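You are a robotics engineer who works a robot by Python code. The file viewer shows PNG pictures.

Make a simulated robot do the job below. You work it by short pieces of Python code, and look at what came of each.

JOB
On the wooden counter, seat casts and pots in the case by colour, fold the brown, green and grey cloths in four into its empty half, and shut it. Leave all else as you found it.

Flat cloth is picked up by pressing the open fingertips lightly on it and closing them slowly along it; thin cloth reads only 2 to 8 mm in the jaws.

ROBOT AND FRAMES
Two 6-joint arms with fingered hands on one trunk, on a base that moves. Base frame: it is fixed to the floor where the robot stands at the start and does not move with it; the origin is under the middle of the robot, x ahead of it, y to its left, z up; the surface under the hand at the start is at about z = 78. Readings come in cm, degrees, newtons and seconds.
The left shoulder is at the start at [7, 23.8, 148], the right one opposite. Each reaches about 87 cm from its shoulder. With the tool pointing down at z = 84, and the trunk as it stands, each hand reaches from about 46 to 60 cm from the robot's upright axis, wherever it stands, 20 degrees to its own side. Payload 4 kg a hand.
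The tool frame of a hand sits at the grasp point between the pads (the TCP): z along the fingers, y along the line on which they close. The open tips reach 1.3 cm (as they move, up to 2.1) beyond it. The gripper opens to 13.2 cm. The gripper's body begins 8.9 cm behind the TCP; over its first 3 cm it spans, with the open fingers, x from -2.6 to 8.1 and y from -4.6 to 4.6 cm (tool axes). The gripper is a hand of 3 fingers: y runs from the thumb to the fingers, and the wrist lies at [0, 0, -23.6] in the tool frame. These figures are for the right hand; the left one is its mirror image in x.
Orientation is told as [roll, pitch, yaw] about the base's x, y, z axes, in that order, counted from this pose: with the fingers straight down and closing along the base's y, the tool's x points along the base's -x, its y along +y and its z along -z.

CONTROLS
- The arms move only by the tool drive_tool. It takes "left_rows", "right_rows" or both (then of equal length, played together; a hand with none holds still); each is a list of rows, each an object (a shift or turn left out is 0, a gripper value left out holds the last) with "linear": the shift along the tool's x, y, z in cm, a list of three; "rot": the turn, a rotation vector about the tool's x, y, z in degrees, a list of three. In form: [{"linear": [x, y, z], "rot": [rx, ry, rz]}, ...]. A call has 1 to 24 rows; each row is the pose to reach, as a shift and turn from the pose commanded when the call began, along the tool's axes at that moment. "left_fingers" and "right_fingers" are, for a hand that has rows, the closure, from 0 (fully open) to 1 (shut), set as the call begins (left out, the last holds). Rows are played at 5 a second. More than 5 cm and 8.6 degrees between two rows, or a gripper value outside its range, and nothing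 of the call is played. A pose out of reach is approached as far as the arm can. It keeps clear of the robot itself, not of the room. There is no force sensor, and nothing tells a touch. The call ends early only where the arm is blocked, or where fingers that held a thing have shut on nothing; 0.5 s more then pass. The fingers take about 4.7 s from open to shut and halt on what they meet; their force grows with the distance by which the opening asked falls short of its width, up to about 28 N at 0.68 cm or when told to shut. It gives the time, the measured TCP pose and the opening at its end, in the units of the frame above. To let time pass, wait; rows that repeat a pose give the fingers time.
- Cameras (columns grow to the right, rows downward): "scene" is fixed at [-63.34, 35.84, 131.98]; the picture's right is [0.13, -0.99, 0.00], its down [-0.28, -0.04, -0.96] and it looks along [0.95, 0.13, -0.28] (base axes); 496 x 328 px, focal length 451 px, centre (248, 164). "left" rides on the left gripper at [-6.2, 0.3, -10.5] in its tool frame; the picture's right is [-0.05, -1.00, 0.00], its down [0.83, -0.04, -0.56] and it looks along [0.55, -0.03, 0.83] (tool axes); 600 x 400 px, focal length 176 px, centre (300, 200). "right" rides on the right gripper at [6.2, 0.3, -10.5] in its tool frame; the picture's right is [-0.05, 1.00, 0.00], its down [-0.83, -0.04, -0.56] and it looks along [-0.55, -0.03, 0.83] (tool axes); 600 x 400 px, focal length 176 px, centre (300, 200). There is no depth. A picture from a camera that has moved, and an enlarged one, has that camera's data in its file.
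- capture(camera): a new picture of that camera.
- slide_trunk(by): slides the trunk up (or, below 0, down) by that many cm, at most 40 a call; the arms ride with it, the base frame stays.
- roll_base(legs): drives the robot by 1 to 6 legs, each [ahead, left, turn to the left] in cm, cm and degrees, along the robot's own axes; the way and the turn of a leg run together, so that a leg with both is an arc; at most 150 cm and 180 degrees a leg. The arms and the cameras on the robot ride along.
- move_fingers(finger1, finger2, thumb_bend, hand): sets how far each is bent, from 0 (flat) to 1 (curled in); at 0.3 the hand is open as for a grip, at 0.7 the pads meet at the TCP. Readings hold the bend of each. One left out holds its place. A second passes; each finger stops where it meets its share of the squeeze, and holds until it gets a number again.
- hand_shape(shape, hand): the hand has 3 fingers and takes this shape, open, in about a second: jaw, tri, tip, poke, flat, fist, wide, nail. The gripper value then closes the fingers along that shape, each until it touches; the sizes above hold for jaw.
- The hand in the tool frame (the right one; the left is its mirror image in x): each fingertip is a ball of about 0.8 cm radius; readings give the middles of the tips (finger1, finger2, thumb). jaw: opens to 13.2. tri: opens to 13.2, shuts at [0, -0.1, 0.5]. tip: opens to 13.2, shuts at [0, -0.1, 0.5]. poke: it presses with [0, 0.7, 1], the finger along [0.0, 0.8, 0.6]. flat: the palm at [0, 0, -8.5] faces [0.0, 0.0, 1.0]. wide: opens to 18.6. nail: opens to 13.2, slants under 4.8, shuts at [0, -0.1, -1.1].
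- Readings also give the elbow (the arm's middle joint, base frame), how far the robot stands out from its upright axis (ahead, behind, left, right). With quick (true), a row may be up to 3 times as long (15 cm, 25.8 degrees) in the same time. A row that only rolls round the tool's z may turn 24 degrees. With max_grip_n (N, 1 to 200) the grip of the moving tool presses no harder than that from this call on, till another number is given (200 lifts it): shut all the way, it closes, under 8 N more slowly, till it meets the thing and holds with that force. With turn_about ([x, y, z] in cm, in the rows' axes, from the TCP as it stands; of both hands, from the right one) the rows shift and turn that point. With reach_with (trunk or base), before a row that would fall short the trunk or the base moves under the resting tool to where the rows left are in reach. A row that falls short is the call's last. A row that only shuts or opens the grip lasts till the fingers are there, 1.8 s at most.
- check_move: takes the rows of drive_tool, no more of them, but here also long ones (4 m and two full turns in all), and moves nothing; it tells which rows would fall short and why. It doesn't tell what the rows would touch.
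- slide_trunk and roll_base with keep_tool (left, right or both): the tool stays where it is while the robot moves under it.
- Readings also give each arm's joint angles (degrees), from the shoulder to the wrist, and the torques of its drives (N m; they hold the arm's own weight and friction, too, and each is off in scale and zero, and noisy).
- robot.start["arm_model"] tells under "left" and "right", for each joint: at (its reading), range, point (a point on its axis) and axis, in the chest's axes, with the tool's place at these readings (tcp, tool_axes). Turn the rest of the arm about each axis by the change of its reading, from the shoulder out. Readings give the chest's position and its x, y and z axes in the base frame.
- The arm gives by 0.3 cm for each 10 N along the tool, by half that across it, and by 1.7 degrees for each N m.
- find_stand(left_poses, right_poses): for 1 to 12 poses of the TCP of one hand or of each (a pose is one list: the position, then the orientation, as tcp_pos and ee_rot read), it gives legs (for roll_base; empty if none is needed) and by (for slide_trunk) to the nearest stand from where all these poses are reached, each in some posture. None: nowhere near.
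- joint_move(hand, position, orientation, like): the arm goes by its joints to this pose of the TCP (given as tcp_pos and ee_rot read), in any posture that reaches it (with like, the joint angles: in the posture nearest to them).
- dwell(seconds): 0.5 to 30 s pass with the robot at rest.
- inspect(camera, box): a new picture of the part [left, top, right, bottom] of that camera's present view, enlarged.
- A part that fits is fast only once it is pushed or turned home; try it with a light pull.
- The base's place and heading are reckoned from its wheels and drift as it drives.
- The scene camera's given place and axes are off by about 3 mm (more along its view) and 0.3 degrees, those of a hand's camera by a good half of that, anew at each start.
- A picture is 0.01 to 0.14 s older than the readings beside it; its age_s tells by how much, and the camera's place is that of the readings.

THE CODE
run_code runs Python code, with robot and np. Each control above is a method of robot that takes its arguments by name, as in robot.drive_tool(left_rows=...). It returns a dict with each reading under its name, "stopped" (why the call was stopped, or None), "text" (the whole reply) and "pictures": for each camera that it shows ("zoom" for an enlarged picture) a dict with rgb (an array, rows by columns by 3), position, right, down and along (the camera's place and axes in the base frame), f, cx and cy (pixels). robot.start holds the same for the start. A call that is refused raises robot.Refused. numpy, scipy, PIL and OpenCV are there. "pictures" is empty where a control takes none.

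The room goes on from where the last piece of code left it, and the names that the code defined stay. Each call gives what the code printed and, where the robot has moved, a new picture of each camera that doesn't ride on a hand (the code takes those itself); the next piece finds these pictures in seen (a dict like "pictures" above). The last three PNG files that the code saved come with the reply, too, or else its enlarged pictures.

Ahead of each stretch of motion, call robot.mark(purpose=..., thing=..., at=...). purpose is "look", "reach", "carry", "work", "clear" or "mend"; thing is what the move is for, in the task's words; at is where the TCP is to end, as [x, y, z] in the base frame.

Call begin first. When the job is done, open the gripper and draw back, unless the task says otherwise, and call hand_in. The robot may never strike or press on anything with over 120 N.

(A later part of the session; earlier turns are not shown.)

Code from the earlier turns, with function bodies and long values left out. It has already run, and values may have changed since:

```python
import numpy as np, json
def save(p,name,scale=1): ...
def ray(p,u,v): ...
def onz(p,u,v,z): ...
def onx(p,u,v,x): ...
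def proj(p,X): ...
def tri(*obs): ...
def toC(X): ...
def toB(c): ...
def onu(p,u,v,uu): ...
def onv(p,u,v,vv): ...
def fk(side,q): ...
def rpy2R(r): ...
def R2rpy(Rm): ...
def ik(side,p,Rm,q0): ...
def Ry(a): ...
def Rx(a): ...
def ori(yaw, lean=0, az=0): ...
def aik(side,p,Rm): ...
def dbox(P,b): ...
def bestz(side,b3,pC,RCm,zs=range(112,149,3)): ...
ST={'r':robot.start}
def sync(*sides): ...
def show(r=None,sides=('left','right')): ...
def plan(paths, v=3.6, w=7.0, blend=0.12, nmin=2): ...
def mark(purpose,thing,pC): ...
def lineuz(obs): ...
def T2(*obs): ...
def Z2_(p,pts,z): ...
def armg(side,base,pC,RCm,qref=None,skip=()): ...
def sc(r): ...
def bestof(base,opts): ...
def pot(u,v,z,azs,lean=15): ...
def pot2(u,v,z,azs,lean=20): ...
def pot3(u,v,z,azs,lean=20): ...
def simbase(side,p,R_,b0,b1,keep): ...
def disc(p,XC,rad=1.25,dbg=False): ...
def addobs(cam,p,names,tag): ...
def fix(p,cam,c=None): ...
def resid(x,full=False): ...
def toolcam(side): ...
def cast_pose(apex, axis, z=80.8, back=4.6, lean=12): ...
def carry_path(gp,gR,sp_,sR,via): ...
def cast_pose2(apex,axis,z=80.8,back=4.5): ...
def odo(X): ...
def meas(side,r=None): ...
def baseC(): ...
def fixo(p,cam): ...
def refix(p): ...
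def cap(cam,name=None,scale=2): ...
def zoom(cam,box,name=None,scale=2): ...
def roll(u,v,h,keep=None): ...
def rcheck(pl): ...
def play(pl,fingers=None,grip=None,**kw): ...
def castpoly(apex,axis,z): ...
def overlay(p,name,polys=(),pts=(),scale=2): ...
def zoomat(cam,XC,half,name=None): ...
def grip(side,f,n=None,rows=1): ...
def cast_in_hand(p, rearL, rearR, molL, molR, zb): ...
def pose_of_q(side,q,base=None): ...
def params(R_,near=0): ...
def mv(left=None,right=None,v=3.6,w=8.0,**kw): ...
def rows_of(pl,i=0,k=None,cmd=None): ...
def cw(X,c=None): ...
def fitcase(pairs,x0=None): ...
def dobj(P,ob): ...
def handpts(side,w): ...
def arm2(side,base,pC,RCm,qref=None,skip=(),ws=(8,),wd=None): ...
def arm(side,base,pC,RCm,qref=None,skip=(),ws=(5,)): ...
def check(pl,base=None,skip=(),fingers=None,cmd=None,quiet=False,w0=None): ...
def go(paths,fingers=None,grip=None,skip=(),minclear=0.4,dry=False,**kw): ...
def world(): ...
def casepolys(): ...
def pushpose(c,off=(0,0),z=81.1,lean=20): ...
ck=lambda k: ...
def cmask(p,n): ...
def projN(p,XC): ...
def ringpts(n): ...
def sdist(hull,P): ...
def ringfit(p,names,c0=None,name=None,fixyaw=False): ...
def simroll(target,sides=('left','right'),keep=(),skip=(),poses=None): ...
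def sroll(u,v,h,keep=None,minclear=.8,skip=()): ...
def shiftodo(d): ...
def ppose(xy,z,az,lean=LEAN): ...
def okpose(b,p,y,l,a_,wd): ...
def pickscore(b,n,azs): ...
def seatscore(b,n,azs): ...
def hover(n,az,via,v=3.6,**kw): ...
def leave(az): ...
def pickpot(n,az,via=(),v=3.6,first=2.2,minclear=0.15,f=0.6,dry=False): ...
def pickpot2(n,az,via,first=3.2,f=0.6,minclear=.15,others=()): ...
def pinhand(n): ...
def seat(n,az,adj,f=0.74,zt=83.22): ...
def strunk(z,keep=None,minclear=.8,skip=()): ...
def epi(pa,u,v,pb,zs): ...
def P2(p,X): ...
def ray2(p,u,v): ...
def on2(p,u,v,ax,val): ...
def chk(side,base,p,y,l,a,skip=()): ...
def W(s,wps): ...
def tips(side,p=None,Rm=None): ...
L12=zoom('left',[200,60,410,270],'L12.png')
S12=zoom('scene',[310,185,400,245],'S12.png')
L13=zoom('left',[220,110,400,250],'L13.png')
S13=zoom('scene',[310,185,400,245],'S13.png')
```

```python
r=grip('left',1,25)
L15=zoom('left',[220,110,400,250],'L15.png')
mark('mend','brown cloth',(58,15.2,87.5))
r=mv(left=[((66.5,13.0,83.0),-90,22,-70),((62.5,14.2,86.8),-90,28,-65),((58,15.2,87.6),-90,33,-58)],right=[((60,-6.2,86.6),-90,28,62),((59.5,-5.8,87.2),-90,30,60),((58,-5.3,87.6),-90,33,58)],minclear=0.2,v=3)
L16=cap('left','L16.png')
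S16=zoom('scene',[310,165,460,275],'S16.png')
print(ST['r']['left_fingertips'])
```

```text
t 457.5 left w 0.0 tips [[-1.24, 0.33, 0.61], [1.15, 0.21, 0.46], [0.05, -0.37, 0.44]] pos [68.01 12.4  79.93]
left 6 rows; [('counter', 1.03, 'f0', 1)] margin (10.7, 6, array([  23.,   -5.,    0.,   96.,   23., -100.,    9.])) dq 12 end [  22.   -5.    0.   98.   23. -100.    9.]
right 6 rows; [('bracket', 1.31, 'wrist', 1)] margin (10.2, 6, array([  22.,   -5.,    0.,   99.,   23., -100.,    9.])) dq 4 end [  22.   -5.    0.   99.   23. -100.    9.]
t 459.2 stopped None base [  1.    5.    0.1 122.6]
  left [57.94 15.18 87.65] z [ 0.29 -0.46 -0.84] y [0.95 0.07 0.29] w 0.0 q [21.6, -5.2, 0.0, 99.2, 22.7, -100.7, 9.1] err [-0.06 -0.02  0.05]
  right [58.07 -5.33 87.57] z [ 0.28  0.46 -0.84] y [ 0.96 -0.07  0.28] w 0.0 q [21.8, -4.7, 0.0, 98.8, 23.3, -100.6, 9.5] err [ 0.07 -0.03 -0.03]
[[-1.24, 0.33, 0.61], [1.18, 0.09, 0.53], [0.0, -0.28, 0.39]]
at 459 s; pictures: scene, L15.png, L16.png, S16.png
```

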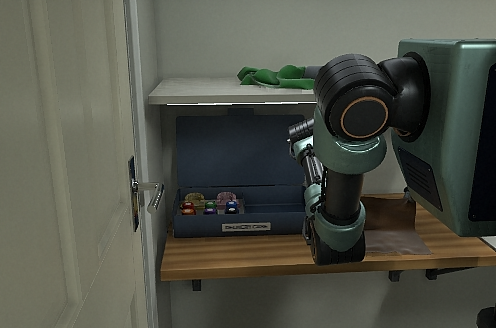

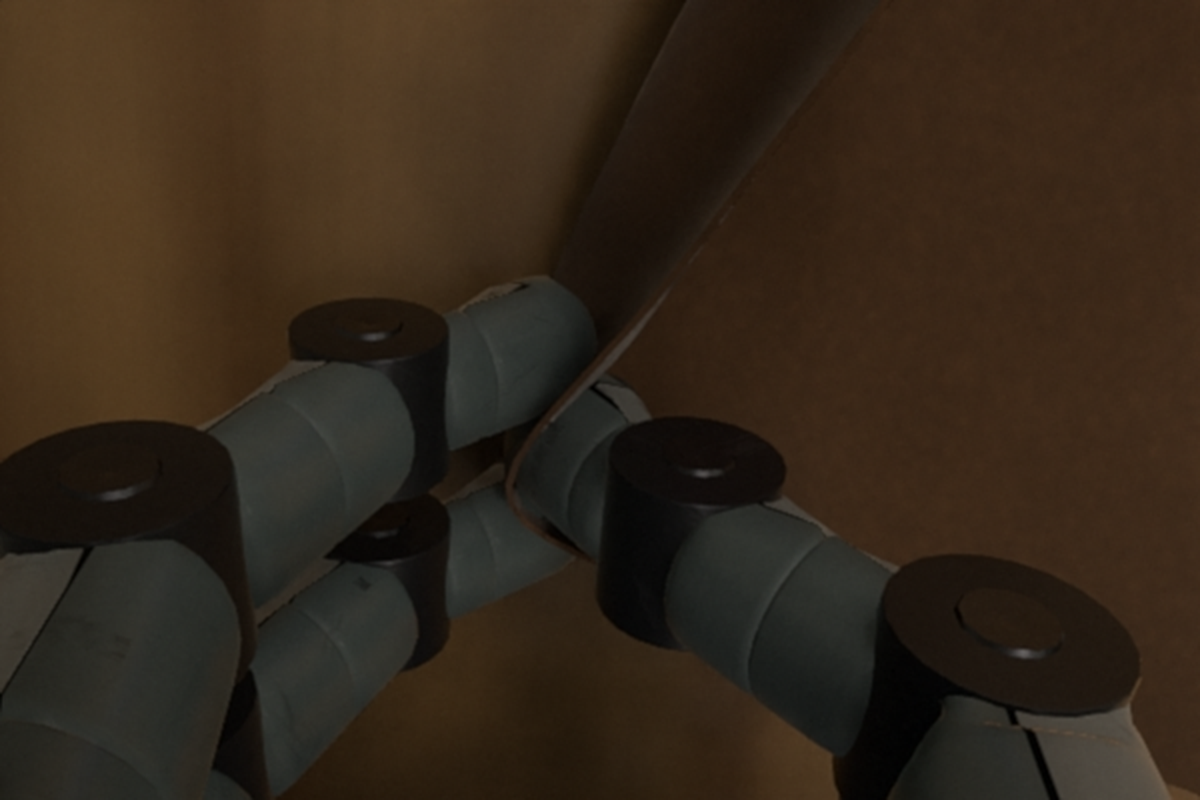

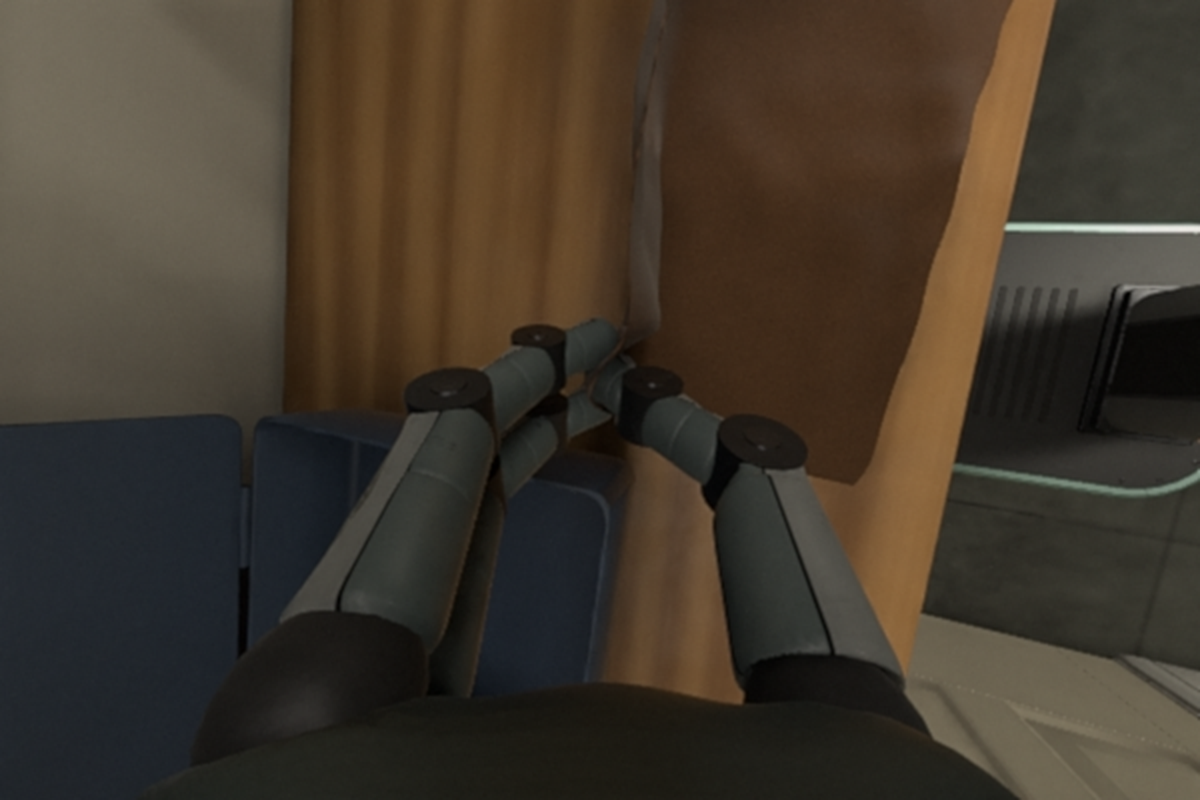

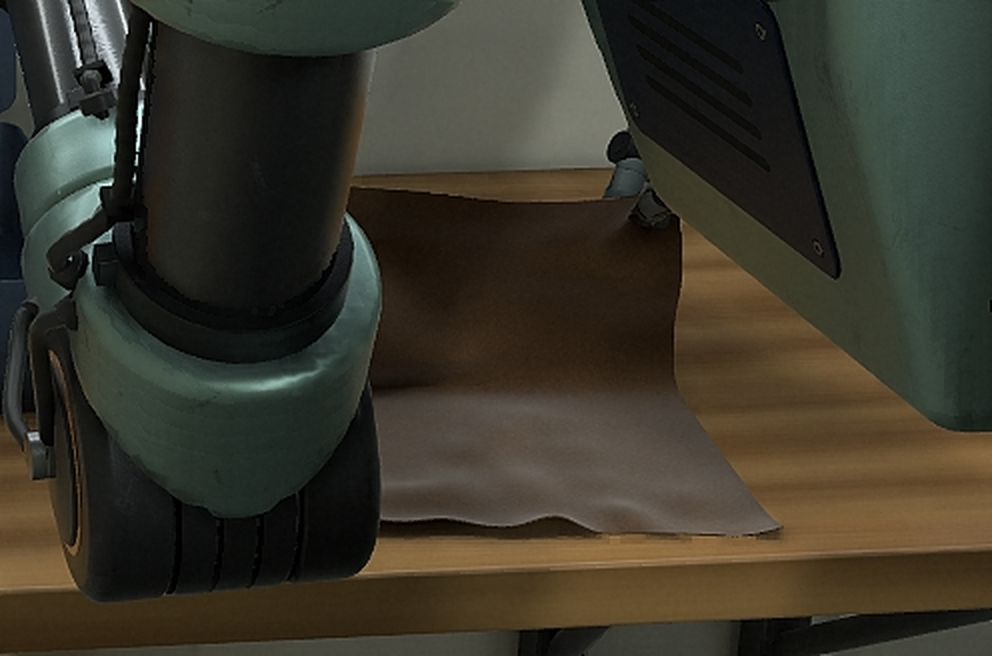

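```python
for bu in (-10,-12,-14):
    print('base',bu)
    for p,l,a in [((58+bu-1,15.2,87.6),33,-58),((43,15.2,97),45,-50),((38,15.2,103),55,-45),((38,15.2,103),60,-50),((37.5,15.2,88),35,-55),((37.5,15.2,88),40,-55),((50,15.2,86),35,-55),((59,15.2,85),40,-50),((61,15.2,84),42,-48),((41,15.2,80.4),38,-55)]:
        print('  ',p,l,a,chk('left',(bu,5,0,122.7),p,-90,l,a), (chk('right',(bu,5,0,122.7),(p[0],-5.3,p[2]),-90,l,-a) or [0,0,0,0])[2:])
```

```text
base -10
   (47, 15.2, 87.6) 33 -58 (array([  22.,   -5.,    0.,   98.,   23., -100.,    9.]), 10.8, 7.21, ('shelf', 'wrist')) (7.21, ('shelf', 'wrist'))
   (43, 15.2, 97) 45 -50 (array([  16.,   -2.,    0.,  121.,   32., -102.,   17.]), 12.8, 10.67, ('shelf', 'palm')) (10.67, ('shelf', 'palm'))
   (38, 15.2, 103) 55 -45 (array([  9.,   2.,   0., 138.,  37., -99.,  23.]), 5.7, 10.46, ('shelf', 'f2')) (10.46, ('shelf', 'f2'))
   (38, 15.2, 103) 60 -50 (array([  7.,  12.,   0., 136.,  50., -88.,  28.]), 7.7, 10.59, ('shelf', 'f2')) (10.59, ('shelf', 'f2'))
   (37.5, 15.2, 88) 35 -55 (array([   5.,   -7.,    0.,  121.,   22., -104.,    9.]), 3.0, 9.35, ('counter', 'f0')) (9.35, ('counter', 'f0'))
   (37.5, 15.2, 88) 40 -55 (array([  2.,  -3.,   0., 122.,  29., -98.,  10.]), 11.4, 9.44, ('counter', 'f0')) (9.44, ('counter', 'f0'))
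   (50, 15.2, 86) 35 -55 (array([ 24.,  -4.,   0.,  91.,  24., -93.,   7.]), 13.3, 5.13, ('cright', 'f0')) (5.69, ('counter', 'th0'))
   (59, 15.2, 85) 40 -50 (array([ 36.,  -2.,   0.,  68.,  28., -77.,   1.]), 20.8, 2.91, ('cright', 'f0')) (4.43, ('counter', 'th0'))
   (61, 15.2, 84) 42 -48 (array([ 38.,  -2.,   0.,  62.,  30., -71.,  -2.]), 21.1, 2.36, ('cright', 'f0')) (3.33, ('counter', 'th0'))
   (41, 15.2, 80.4) 38 -55 (array([  4.,  -3.,   0., 106.,  27., -87.,   4.]), 11.1, 1.78, ('counter', 'f0')) (1.78, ('counter', 'f0'))
base -12
   (45, 15.2, 87.6) 33 -58 (array([  22.,   -5.,    0.,   98.,   23., -100.,    9.]), 10.8, 7.41, ('counter', 'th0')) (7.41, ('counter', 'th0'))
   (43, 15.2, 97) 45 -50 (array([  19.,   -2.,    0.,  117.,   32., -101.,   16.]), 14.1, 10.67, ('shelf', 'palm')) (10.67, ('shelf', 'palm'))
   (38, 15.2, 103) 55 -45 (array([ 12.,   1.,   0., 134.,  37., -98.,  22.]), 9.6, 10.46, ('shelf', 'f2')) (10.46, ('shelf', 'f2'))
   (38, 15.2, 103) 60 -50 (array([  9.,  10.,   0., 132.,  49., -88.,  26.]), 11.7, 10.59, ('shelf', 'f2')) (10.59, ('shelf', 'f2'))
   (37.5, 15.2, 88) 35 -55 (array([   8.,   -7.,    0.,  117.,   22., -103.,    9.]), 4.5, 9.35, ('counter', 'f0')) (9.35, ('counter', 'f0'))
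   (37.5, 15.2, 88) 40 -55 (array([  5.,  -3.,   0., 118.,  29., -97.,  10.]), 12.0, 9.44, ('counter', 'f0')) (9.44, ('counter', 'f0'))
   (50, 15.2, 86) 35 -55 (array([ 27.,  -4.,   0.,  86.,  24., -91.,   6.]), 15.8, 5.13, ('cright', 'f0')) (5.69, ('counter', 'th0'))
   (59, 15.2, 85) 40 -50 (array([ 40.,  -2.,   0.,  61.,  29., -74.,  -0.]), 21.0, 2.91, ('cright', 'f0')) (4.43, ('counter', 'th0'))
   (61, 15.2, 84) 42 -48 (array([ 43.,  -2.,   0.,  53.,  31., -68.,  -4.]), 21.2, 2.36, ('cright', 'f0')) (3.33, ('counter', 'th0'))
   (41, 15.2, 80.4) 38 -55 (array([  7.,  -3.,   0., 102.,  27., -86.,   4.]), 11.6, 1.78, ('counter', 'f0')) (1.78, ('counter', 'f0'))
base -14
   (43, 15.2, 87.6) 33 -58 (array([  22.,   -5.,    0.,   98.,   23., -100.,    9.]), 10.8, 7.58, ('counter', 'th0')) (7.58, ('counter', 'th0'))
   (43, 15.2, 97) 45 -50 (array([ 22.,  -2.,   0., 112.,  32., -99.,  15.]), 15.5, 10.67, ('shelf', 'palm')) (10.67, ('shelf', 'palm'))
   (38, 15.2, 103) 55 -45 (array([ 14.,   1.,   0., 130.,  37., -97.,  21.]), 13.6, 10.46, ('shelf', 'f2')) (10.46, ('shelf', 'f2'))
   (38, 15.2, 103) 60 -50 (array([ 12.,   9.,   0., 128.,  49., -88.,  25.]), 15.7, 10.59, ('shelf', 'f2')) (10.59, ('shelf', 'f2'))
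   (37.5, 15.2, 88) 35 -55 (array([  11.,   -6.,    0.,  113.,   23., -102.,    9.]), 5.8, 9.35, ('counter', 'f0')) (9.35, ('counter', 'f0'))
   (37.5, 15.2, 88) 40 -55 (array([  9.,  -3.,   0., 114.,  30., -96.,  10.]), 12.5, 9.44, ('counter', 'f0')) (9.44, ('counter', 'f0'))
   (50, 15.2, 86) 35 -55 (array([ 31.,  -3.,   0.,  80.,  25., -89.,   6.]), 18.7, 5.13, ('cright', 'f0')) (5.69, ('counter', 'th0'))
   (59, 15.2, 85) 40 -50 (array([ 45.,  -2.,   0.,  52.,  29., -71.,  -2.]), 21.1, 2.91, ('cright', 'f0')) (4.43, ('counter', 'th0'))
   (61, 15.2, 84) 42 -48 (array([ 49.,  -2.,   0.,  43.,  32., -64.,  -6.]), 20.6, 2.36, ('cright', 'f0')) (3.33, ('counter', 'th0'))
   (41, 15.2, 80.4) 38 -55 (array([ 11.,  -3.,   0.,  98.,  28., -85.,   3.]), 12.0, 1.78, ('counter', 'f0')) (1.78, ('counter', 'f0'))
at 459 s; pictures: none, as the robot has not moved
```

```python
def both(wps,vl=15.3,vr=-5.3,**kw):
    return mv(left=[((u,vl,z),-90,l,-a) for u,z,l,a in wps],right=[((u,vr,z),-90,l,a) for u,z,l,a in wps],**kw)
mark('mend','brown cloth',(46,15.2,87.6))
r=sroll(-11,5,0)
if r:
    mark('mend','brown cloth',(37.5,15.3,88))
    r=both([(43.5,97,45,50),(37.3,103.5,55,46),(36.8,99,51,48),(37.0,88,39,55)],v=3.6)
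S17=cap('scene','S17.png')
L17=cap('left','L17.png')
```

```text
base move left [('led', 3.57, 'wrist', np.float64(0.0)), ('cright', 3.95, 'f0', np.float64(0.0)), ('shelf', 3.97, 'wrist', np.float64(0.0))] margin 10.6 end [45.97 15.13 87.6 ]
base move right [('led', 3.57, 'wrist', np.float64(0.0)), ('bracket', 3.75, 'wrist', np.float64(0.0)), ('shelf', 3.97, 'wrist', np.float64(0.0))] margin 10.2 end [45.94 -5.37 87.6 ]
t 461.1 stopped None base [-10.9   4.9  -0.  122.6]
  left [46.04 15.01 87.62] z [ 0.29 -0.46 -0.84] y [0.96 0.07 0.29] w 0.0 q [21.7, -5.2, 0.0, 99.0, 22.8, -100.7, 9.1] err [0. 0. 0.]
  right [46.05 -5.51 87.56] z [ 0.29  0.46 -0.84] y [ 0.95 -0.07  0.29] w 0.0 q [21.5, -4.7, 0.0, 99.1, 23.2, -100.4, 9.3] err [0. 0. 0.]
left 11 rows; [] margin (7.2, 6, array([ 10.,   3.,   0., 137.,  39., -99.,  25.])) dq 8 end [  3.  -3.   0. 121.  28. -99.  11.]
right 11 rows; [] margin (7.3, 6, array([  10.,    1.,    0.,  137.,   37., -100.,   23.])) dq 8 end [  3.  -5.   0. 121.  27. -99.  10.]
t 464.4 stopped None base [-11.    4.9  -0.  122.6]
  left [37.02 15.28 87.98] z [ 0.36 -0.51 -0.78] y [0.93 0.1  0.36] w 0.0 q [3.6, -3.9, 0.0, 121.3, 27.6, -99.6, 10.2] err [ 0.02 -0.02 -0.02]
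  right [36.99 -5.29 88.04] z [ 0.36  0.52 -0.78] y [ 0.93 -0.1   0.36] w 0.0 q [3.5, -4.1, 0.0, 121.3, 27.9, -99.4, 10.2] err [-0.01  0.01  0.04]
at 465 s; pictures: scene, S17.png, L17.png
```

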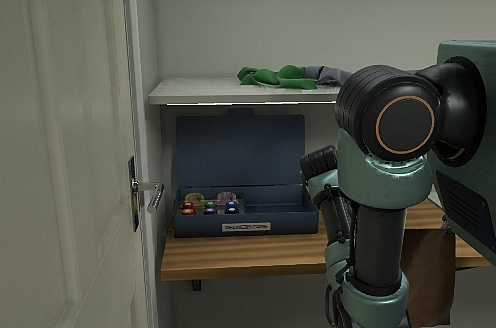

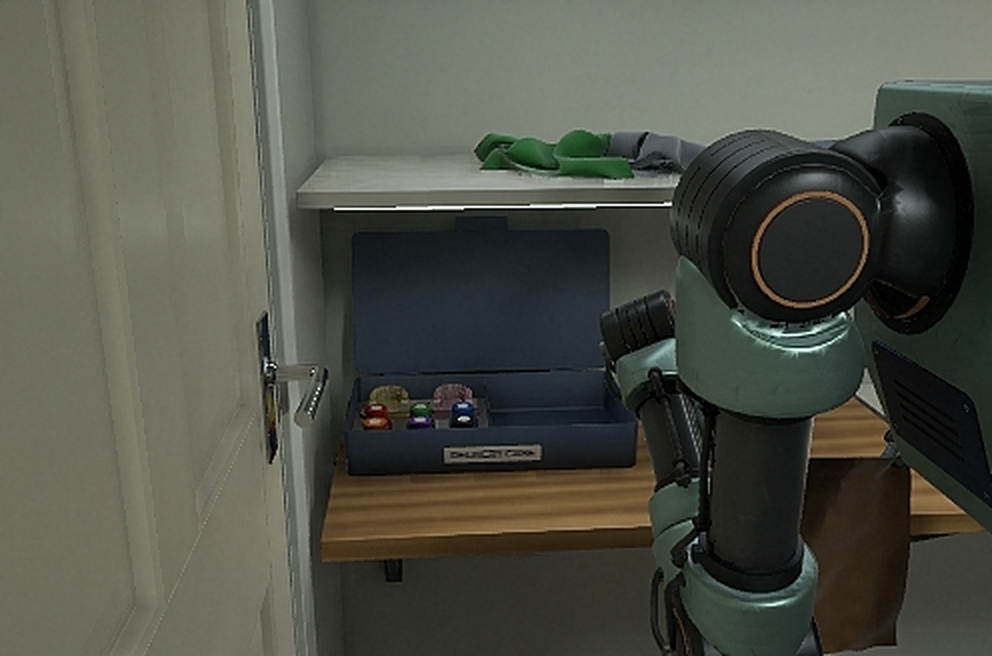

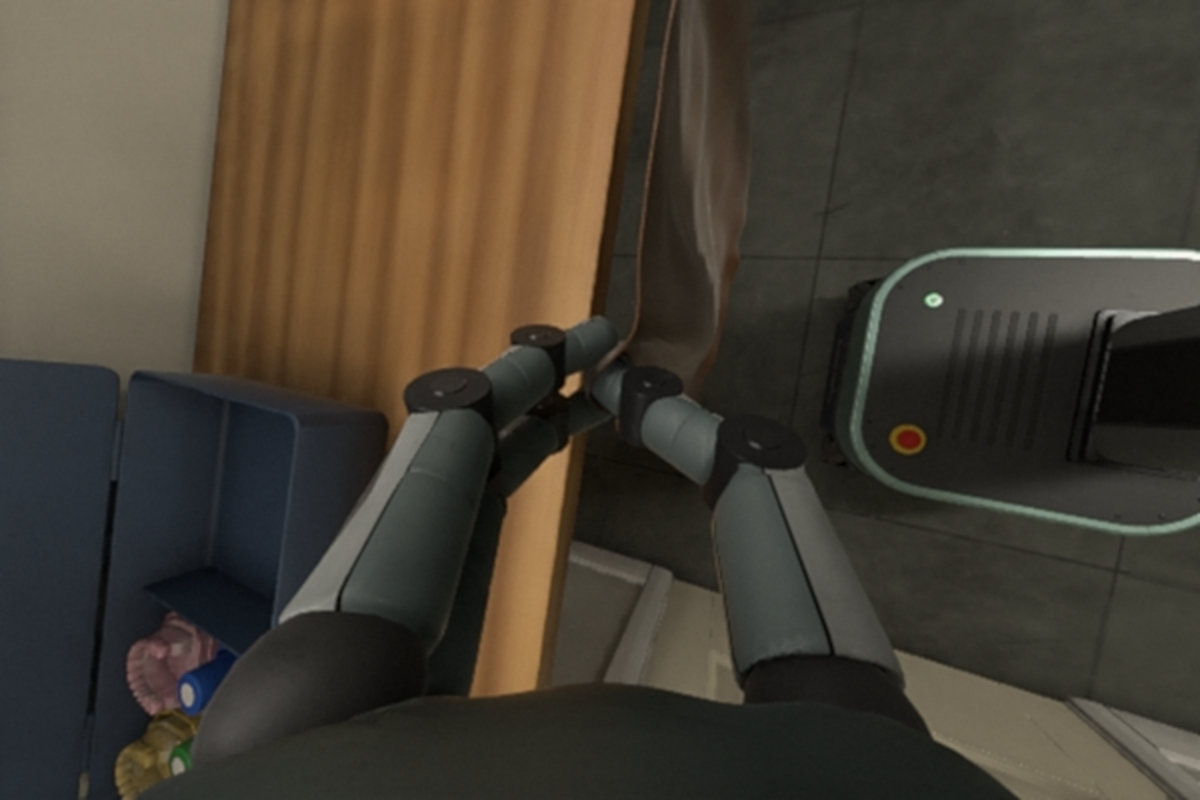

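```python
mark('work','brown cloth',(57.5,15.3,85.3))
r=both([(46,86.5,37,55),(57.5,85.3,39,51)],v=2.8)
S18=zoom('scene',[320,190,470,300],'S18.png')
L18=cap('left','L18.png');R18=cap('right','R18.png')
```

```text
left 9 rows; [('cright', 2.75, 'f0', 9), ('cfront', 2.97, 'f0', 9)] margin (11.3, 1, array([  5.,  -3.,   0., 119.,  28., -99.,  10.])) dq 8 end [ 36.  -2.   0.  69.  28. -79.   2.]
right 9 rows; [] margin (8.1, 1, array([  5.,  -5.,   0., 119.,  27., -99.,  10.])) dq 8 end [ 36.  -3.   0.  69.  27. -79.   2.]
t 467.7 stopped None base [-10.9   4.9  -0.  122.7]
  left [57.5  15.31 85.42] z [ 0.39 -0.49 -0.78] y [0.91 0.11 0.4 ] w 0.0 q [35.3, -2.2, 0.0, 70.5, 27.7, -79.8, 2.1] err [-0.    0.01  0.12]
  right [57.39 -5.35 85.37] z [ 0.39  0.49 -0.78] y [ 0.91 -0.11  0.39] w 0.0 q [35.1, -2.6, 0.0, 70.9, 27.0, -79.9, 2.5] err [-0.11 -0.05  0.07]
at 469 s; pictures: scene, S18.png, L18.png, R18.png
```

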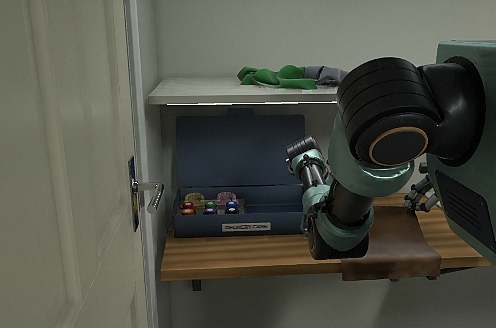

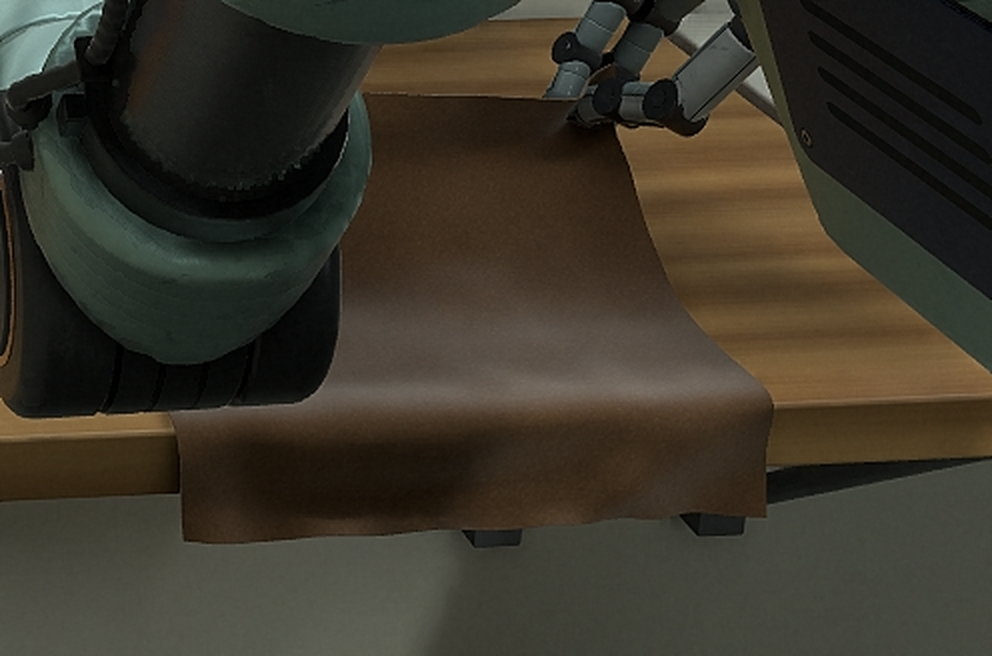

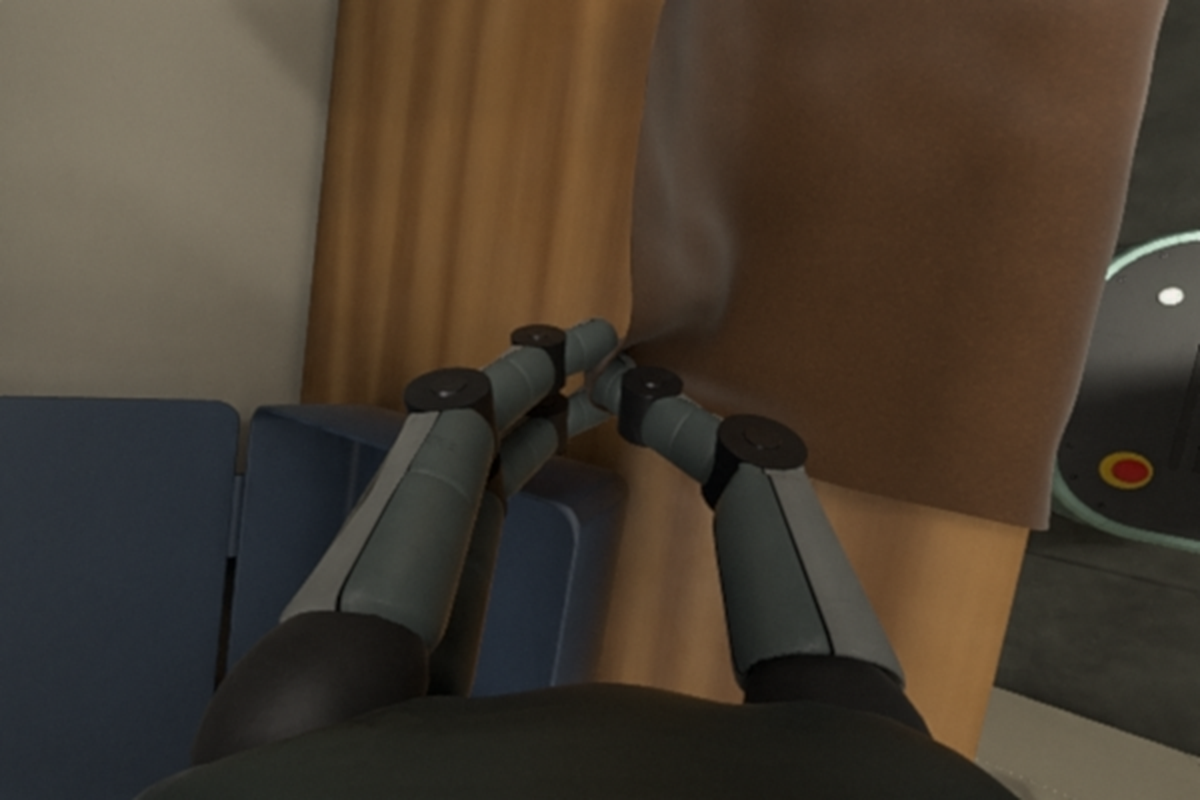

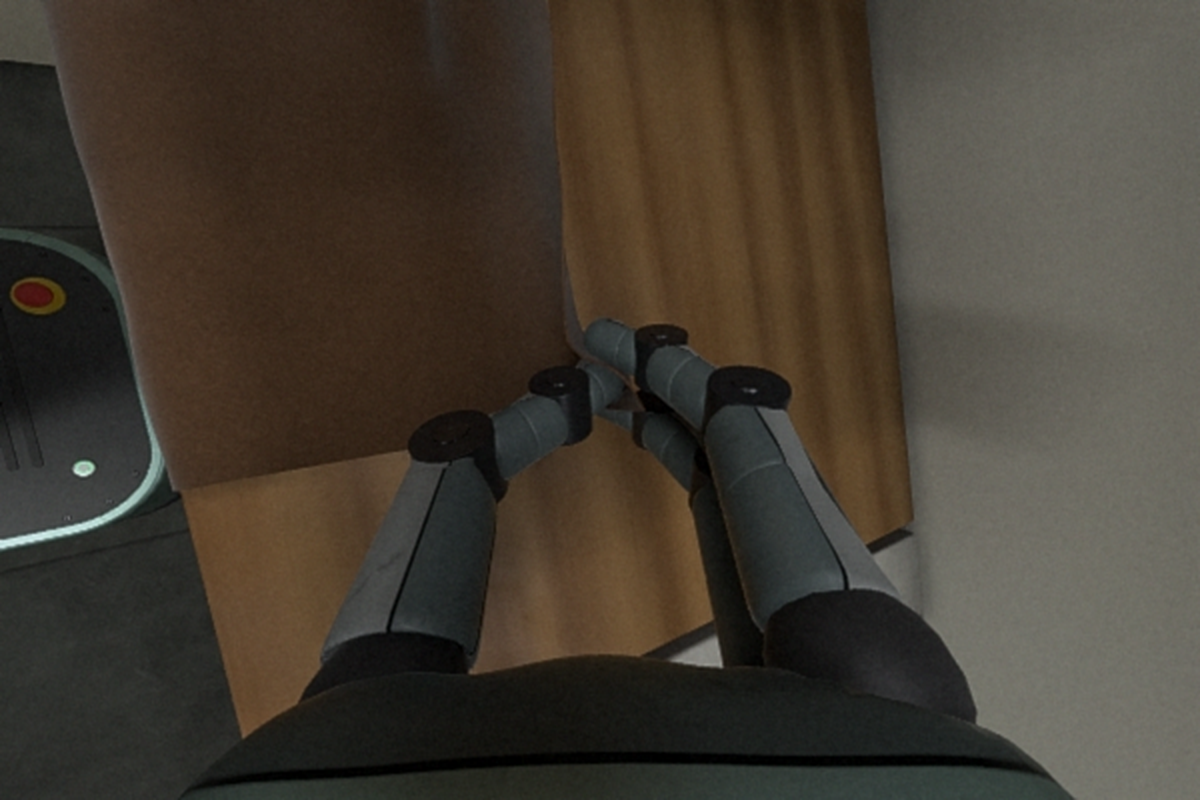

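```python
for a,b_ in [(184,541),(766,517),(480,528)]:
    print([on2(S18,a,b_,0,u).round(2) for u in (40.5,41.0,41.5)])
print('edge scene',[on2(S18,a,b_,2,78).round(2) for a,b_ in [(10,437),(170,431),(790,405),(980,399)]])
print('edge L',[on2(L18,a,b_,2,78).round(2) for a,b_ in [(1028,532),(975,755)]],'cloth',on2(L18,1048,529,2,77.8).round(2),on2(L18,815,480,2,78.5).round(2))
print('edge R',[on2(R18,a,b_,2,78).round(2) for a,b_ in [(184,495),(242,735)]],'cloth',on2(R18,178,490,2,77.8).round(2))
```

```text
[array([40.5 , 18.27, 73.6 ]), array([41.  , 18.11, 73.29]), array([41.5 , 17.95, 72.98])]
[array([40.5 , -6.33, 73.44]), array([41.  , -6.62, 73.13]), array([41.5 , -6.91, 72.82])]
[array([40.5 ,  5.87, 73.56]), array([41.  ,  5.64, 73.25]), array([41.5 ,  5.42, 72.94])]
edge scene [array([41.7 , 25.36, 78.  ]), array([41.62, 18.78, 78.  ]), array([41.53, -7.32, 78.  ]), array([ 41.35, -15.41,  78.  ])]
edge L [array([42.22, 18.6 , 78.  ]), array([42.18, 27.8 , 78.  ])] cloth [41.59 18.35 77.8 ] [49.47 18.31 78.5 ]
edge R [array([42.7 , -7.11, 78.  ]), array([ 42.66, -17.22,  78.  ])] cloth [42.46 -6.9  77.8 ]
at 469 s; pictures: none, as the robot has not moved
```

```python
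r=both([(59.6,85.2,40,50)],v=1.5)
S19=zoom('scene',[320,190,470,300],'S19.png')
L19=cap('left','L19.png');R19=cap('right','R19.png')
```

```text
left 3 rows; [('cright', 2.67, 'f0', 3)] margin (21.0, 1, array([ 36.,  -2.,   0.,  69.,  28., -79.,   2.])) dq 4 end [ 39.  -2.   0.  63.  29. -75.   0.]
right 3 rows; [] margin (20.3, 1, array([ 36.,  -3.,   0.,  69.,  27., -78.,   2.])) dq 4 end [ 39.  -2.   0.  63.  28. -75.   0.]
t 470.5 stopped None base [-10.8   4.9  -0.  122.6]
  left [59.69 15.28 85.21] z [ 0.42 -0.49 -0.77] y [0.9  0.11 0.42] w 0.0 q [38.6, -2.1, 0.0, 64.0, 28.4, -75.6, 0.4] err [ 0.09 -0.02  0.01]
  right [59.56 -5.36 85.22] z [ 0.41  0.49 -0.77] y [ 0.9  -0.11  0.41] w 0.0 q [38.5, -2.2, 0.0, 64.3, 28.3, -75.9, 0.4] err [-0.04 -0.06  0.02]
at 471 s; pictures: scene, S19.png, L19.png, R19.png
```

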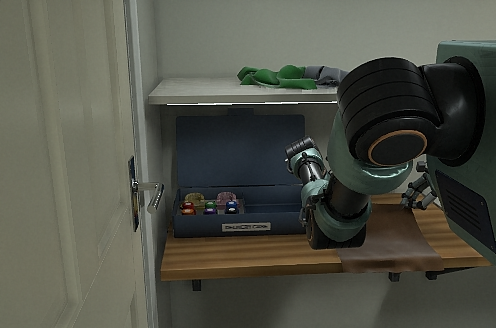

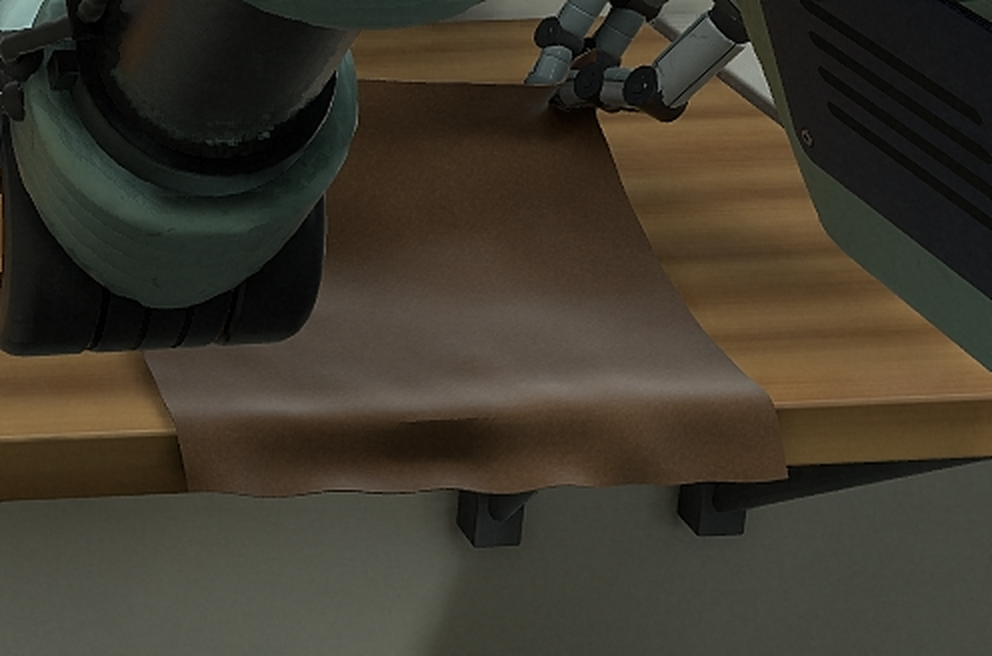

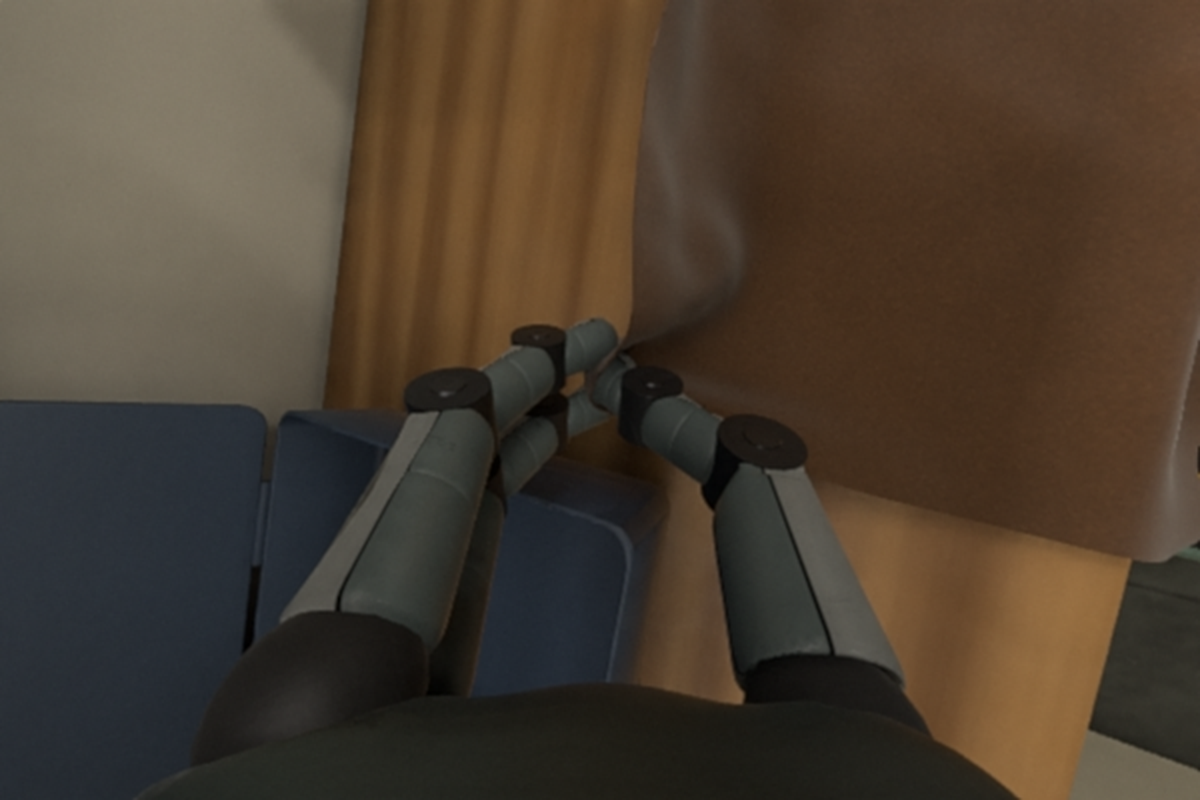

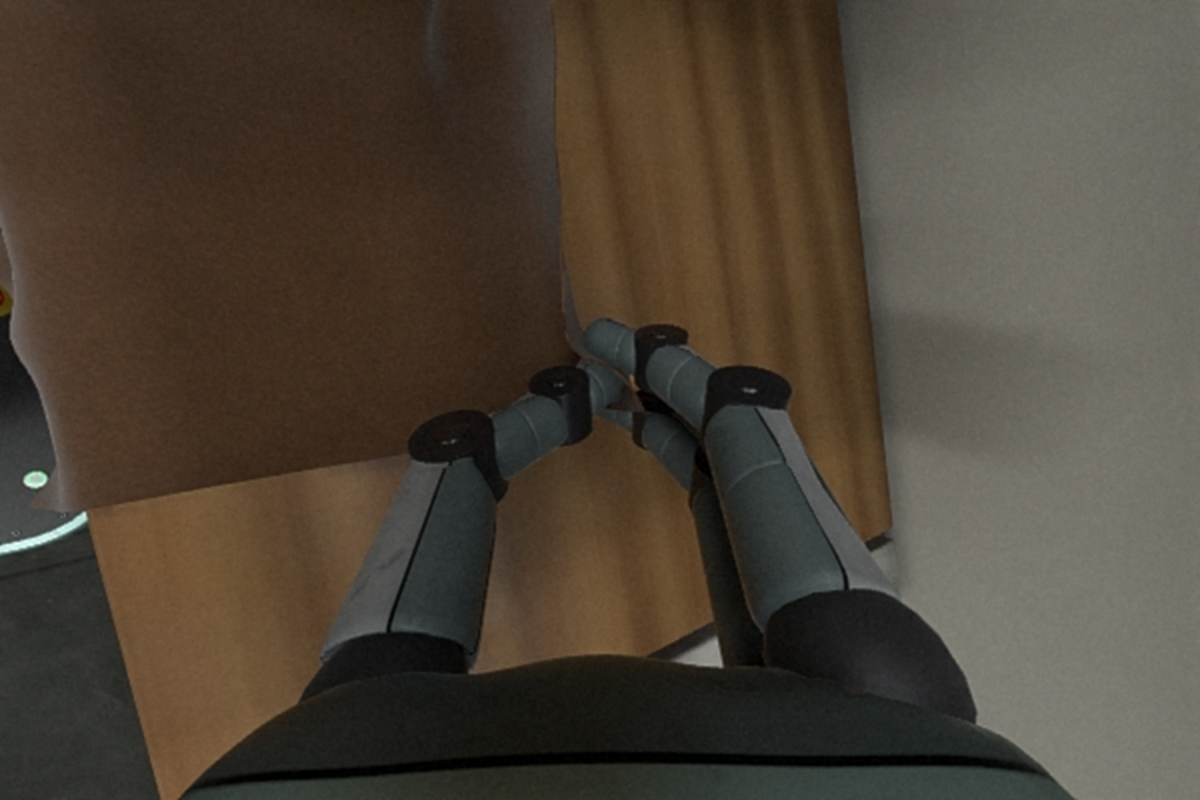

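```python
mark('work','brown cloth',(41.8,15.6,81.8))
r=both([(54.5,87,38,54),(47.5,85.5,38,55),(44,83.4,40,54),(42.0,81.9,43,52)],vl=15.7,vr=-5.1,v=2.6)
S20=zoom('scene',[320,200,470,310],'S20.png')
L20=cap('left','L20.png');R20=cap('right','R20.png')
```

```text
left 9 rows; [('counter', 2.38, 'th0', 9), ('cright', 2.75, 'f0', 1)] margin (14.9, 7, array([ 15.,  -1.,   0.,  99.,  29., -89.,   6.])) dq 8 end [  4.  -0.   0. 106.  33. -82.   4.]
right 9 rows; [('counter', 2.38, 'th0', 9)] margin (10.7, 7, array([ 15.,  -3.,   0.,  99.,  27., -89.,   6.])) dq 8 end [  4.  -3.   0. 106.  30. -82.   3.]
t 473.3 stopped None base [-11.    4.9  -0.  122.7]
  left [42.04 15.72 81.92] z [ 0.42 -0.54 -0.73] y [0.9  0.13 0.42] w 0.0 q [4.5, -0.5, 0.0, 106.1, 32.3, -81.9, 3.9] err [0.04 0.02 0.02]
  right [41.94 -5.12 81.93] z [ 0.42  0.54 -0.73] y [ 0.9  -0.13  0.42] w 0.0 q [4.5, -2.2, 0.0, 106.1, 31.0, -82.4, 3.2] err [-0.06 -0.02  0.03]
at 474 s; pictures: scene, S20.png, L20.png, R20.png
```

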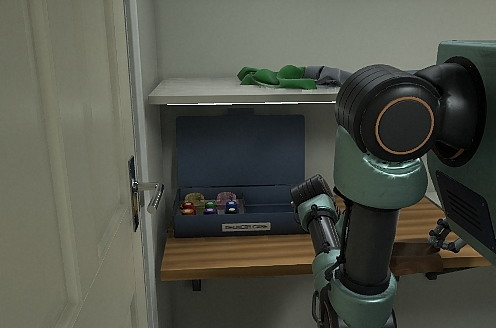

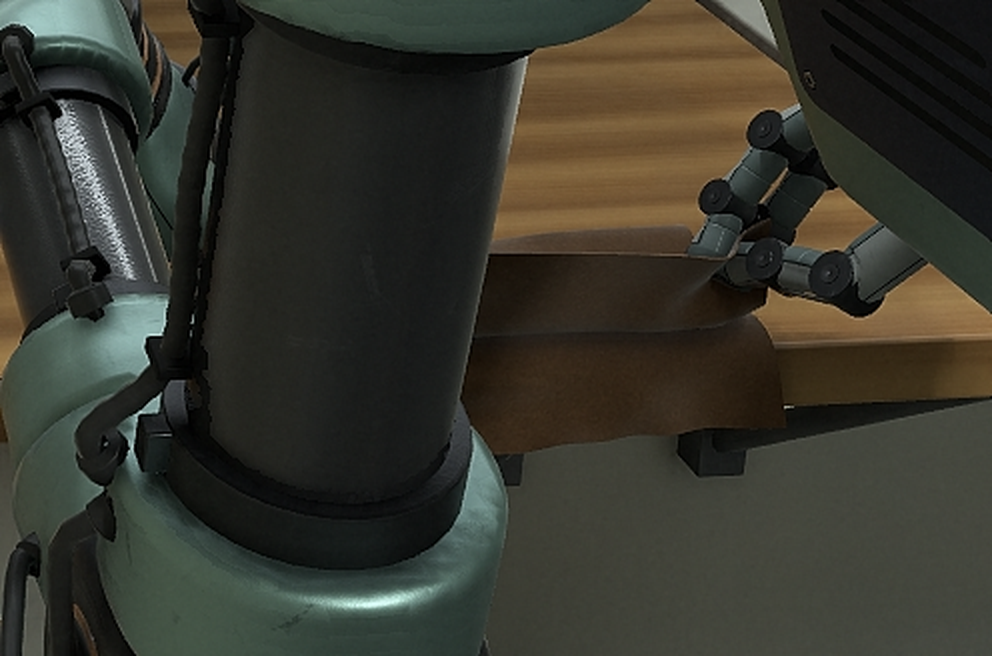

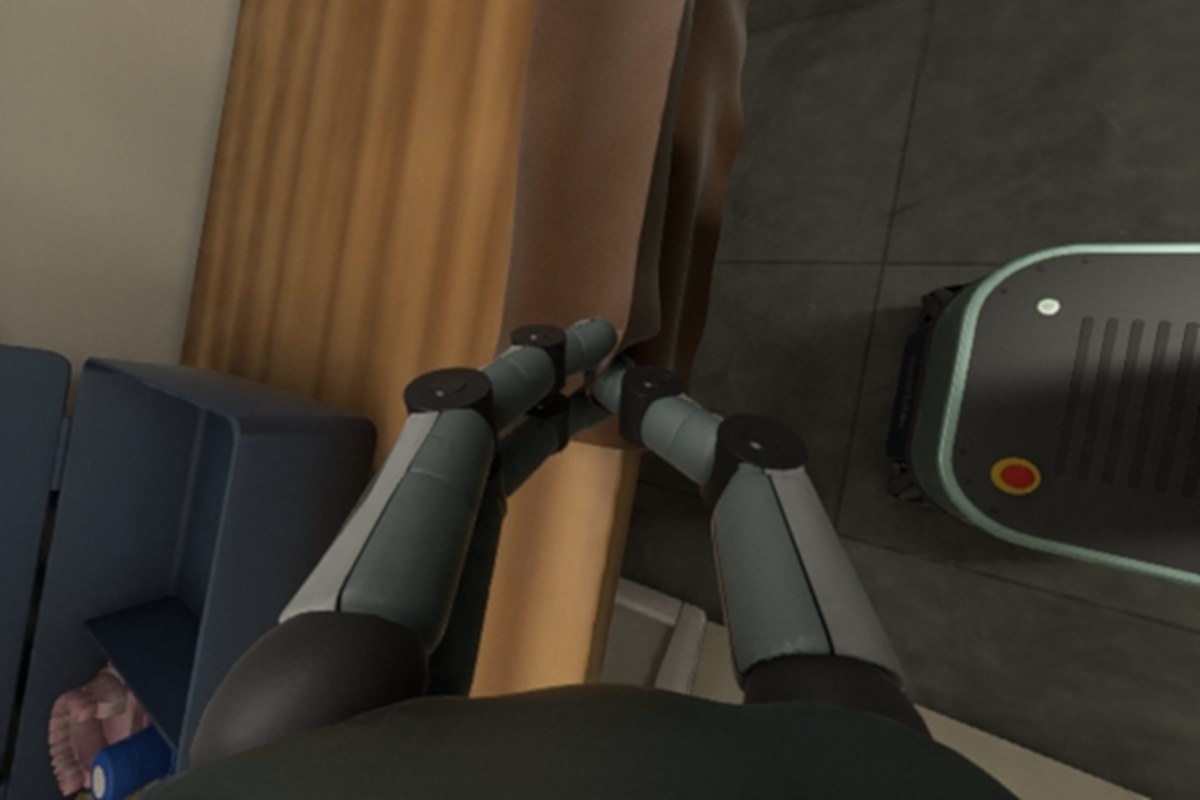

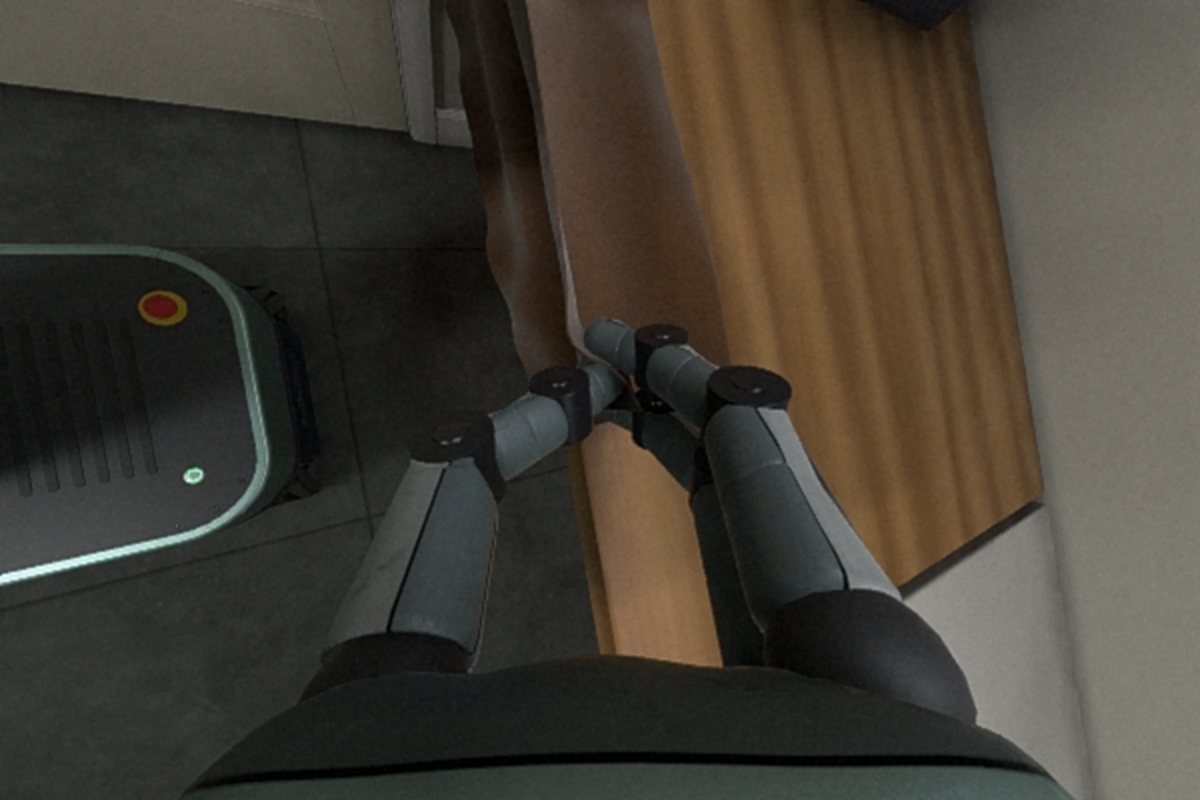

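```python
print('crease L',[on2(L20,a,b_,2,78.7).round(2) for a,b_ in [(503,330),(517,200),(535,5)]])
print('crease R',[on2(R20,a,b_,2,78.7).round(2) for a,b_ in [(725,340),(700,200),(650,5)]])
print('edge L',[on2(L20,a,b_,2,78).round(2) for a,b_ in [(620,455),(585,680)]],'side',on2(L20,570,441,2,78.2).round(2))
print('edge R',[on2(R20,a,b_,2,78).round(2) for a,b_ in [(582,450),(612,650)]])
print('low edge L',[(on2(L20,a,b_,2,75.2).round(2)) for a,b_ in [(695,375),(718,240),(745,60)]])
print('low edge R',[(on2(R20,a,b_,2,75.2).round(2)) for a,b_ in [(522,370),(487,245),(448,10)]])
print([on2(S20,783,428,0,u).round(2) for u in (39.5,40,40.5)],[on2(S19,788,478,0,u).round(2) for u in (39,39.5,40)])
```

```text
crease L [array([49.22, 13.96, 78.7 ]), array([49.79,  7.34, 78.7 ]), array([50.86, -2.87, 78.7 ])]
crease R [array([51.07, -3.79, 78.7 ]), array([51.  ,  3.66, 78.7 ]), array([49.91, 13.64, 78.7 ])]
edge L [array([42.21, 18.77, 78.  ]), array([41.94, 28.84, 78.  ])] side [44.67 18.66 78.2 ]
edge R [array([42.41, -7.83, 78.  ]), array([ 42.16, -16.93,  78.  ])]
low edge L [array([40.08, 14.51, 75.2 ]), array([40.16,  7.82, 75.2 ]), array([40.45, -1.1 , 75.2 ])]
low edge R [array([40.96, -3.59, 75.2 ]), array([40.33,  2.79, 75.2 ]), array([40.46, 14.55, 75.2 ])]
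[array([39.5 , -6.3 , 75.39]), array([40.  , -6.6 , 75.08]), array([40.5 , -6.89, 74.78])] [array([39.  , -6.17, 76.12]), array([39.5 , -6.46, 75.82]), array([40.  , -6.76, 75.52])]
at 474 s; pictures: none, as the robot has not moved
```

```python
mark('mend','brown cloth',(61.6,15.2,82))
r=both([(46,84,40,54),(53,85,38,53),(58,83.2,38,50),(61.6,82.0,38,47)],vl=15.3,vr=-5.4,v=3.0,minclear=0.5)
S21=zoom('scene',[320,190,470,300],'S21.png')
R21=cap('right','R21.png')
```

```text
left 8 rows; [('cright', 1.29, 'f1', 8), ('cfront', 2.25, 'f1', 6), ('counter', 2.45, 'th0', 8)] margin (14.3, 2, array([ 15.,  -2.,   0.,  98.,  30., -87.,   5.])) dq 12 end [ 44.  -3.   0.  50.  26. -67.  -3.]
right 8 rows; [('counter', 2.45, 'th0', 8)] margin (12.3, 1, array([  7.,  -3.,   0., 104.,  30., -83.,   4.])) dq 10 end [ 44.  -3.   0.  50.  26. -67.  -3.]
t 475.8 stopped None base [-10.9   4.9  -0.  122.6]
  left [61.64 15.27 82.02] z [ 0.42 -0.45 -0.79] y [0.9  0.1  0.42] w 0.0 q [42.8, -2.9, 0.0, 51.9, 25.9, -68.3, -2.7] err [ 0.04 -0.03  0.02]
  right [61.59 -5.41 82.01] z [ 0.42  0.45 -0.79] y [ 0.9  -0.11  0.42] w 0.0 q [42.6, -3.0, 0.0, 52.2, 25.8, -68.2, -2.5] err [-0.01 -0.01  0.01]
at 476 s; pictures: scene, S21.png, R21.png
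```

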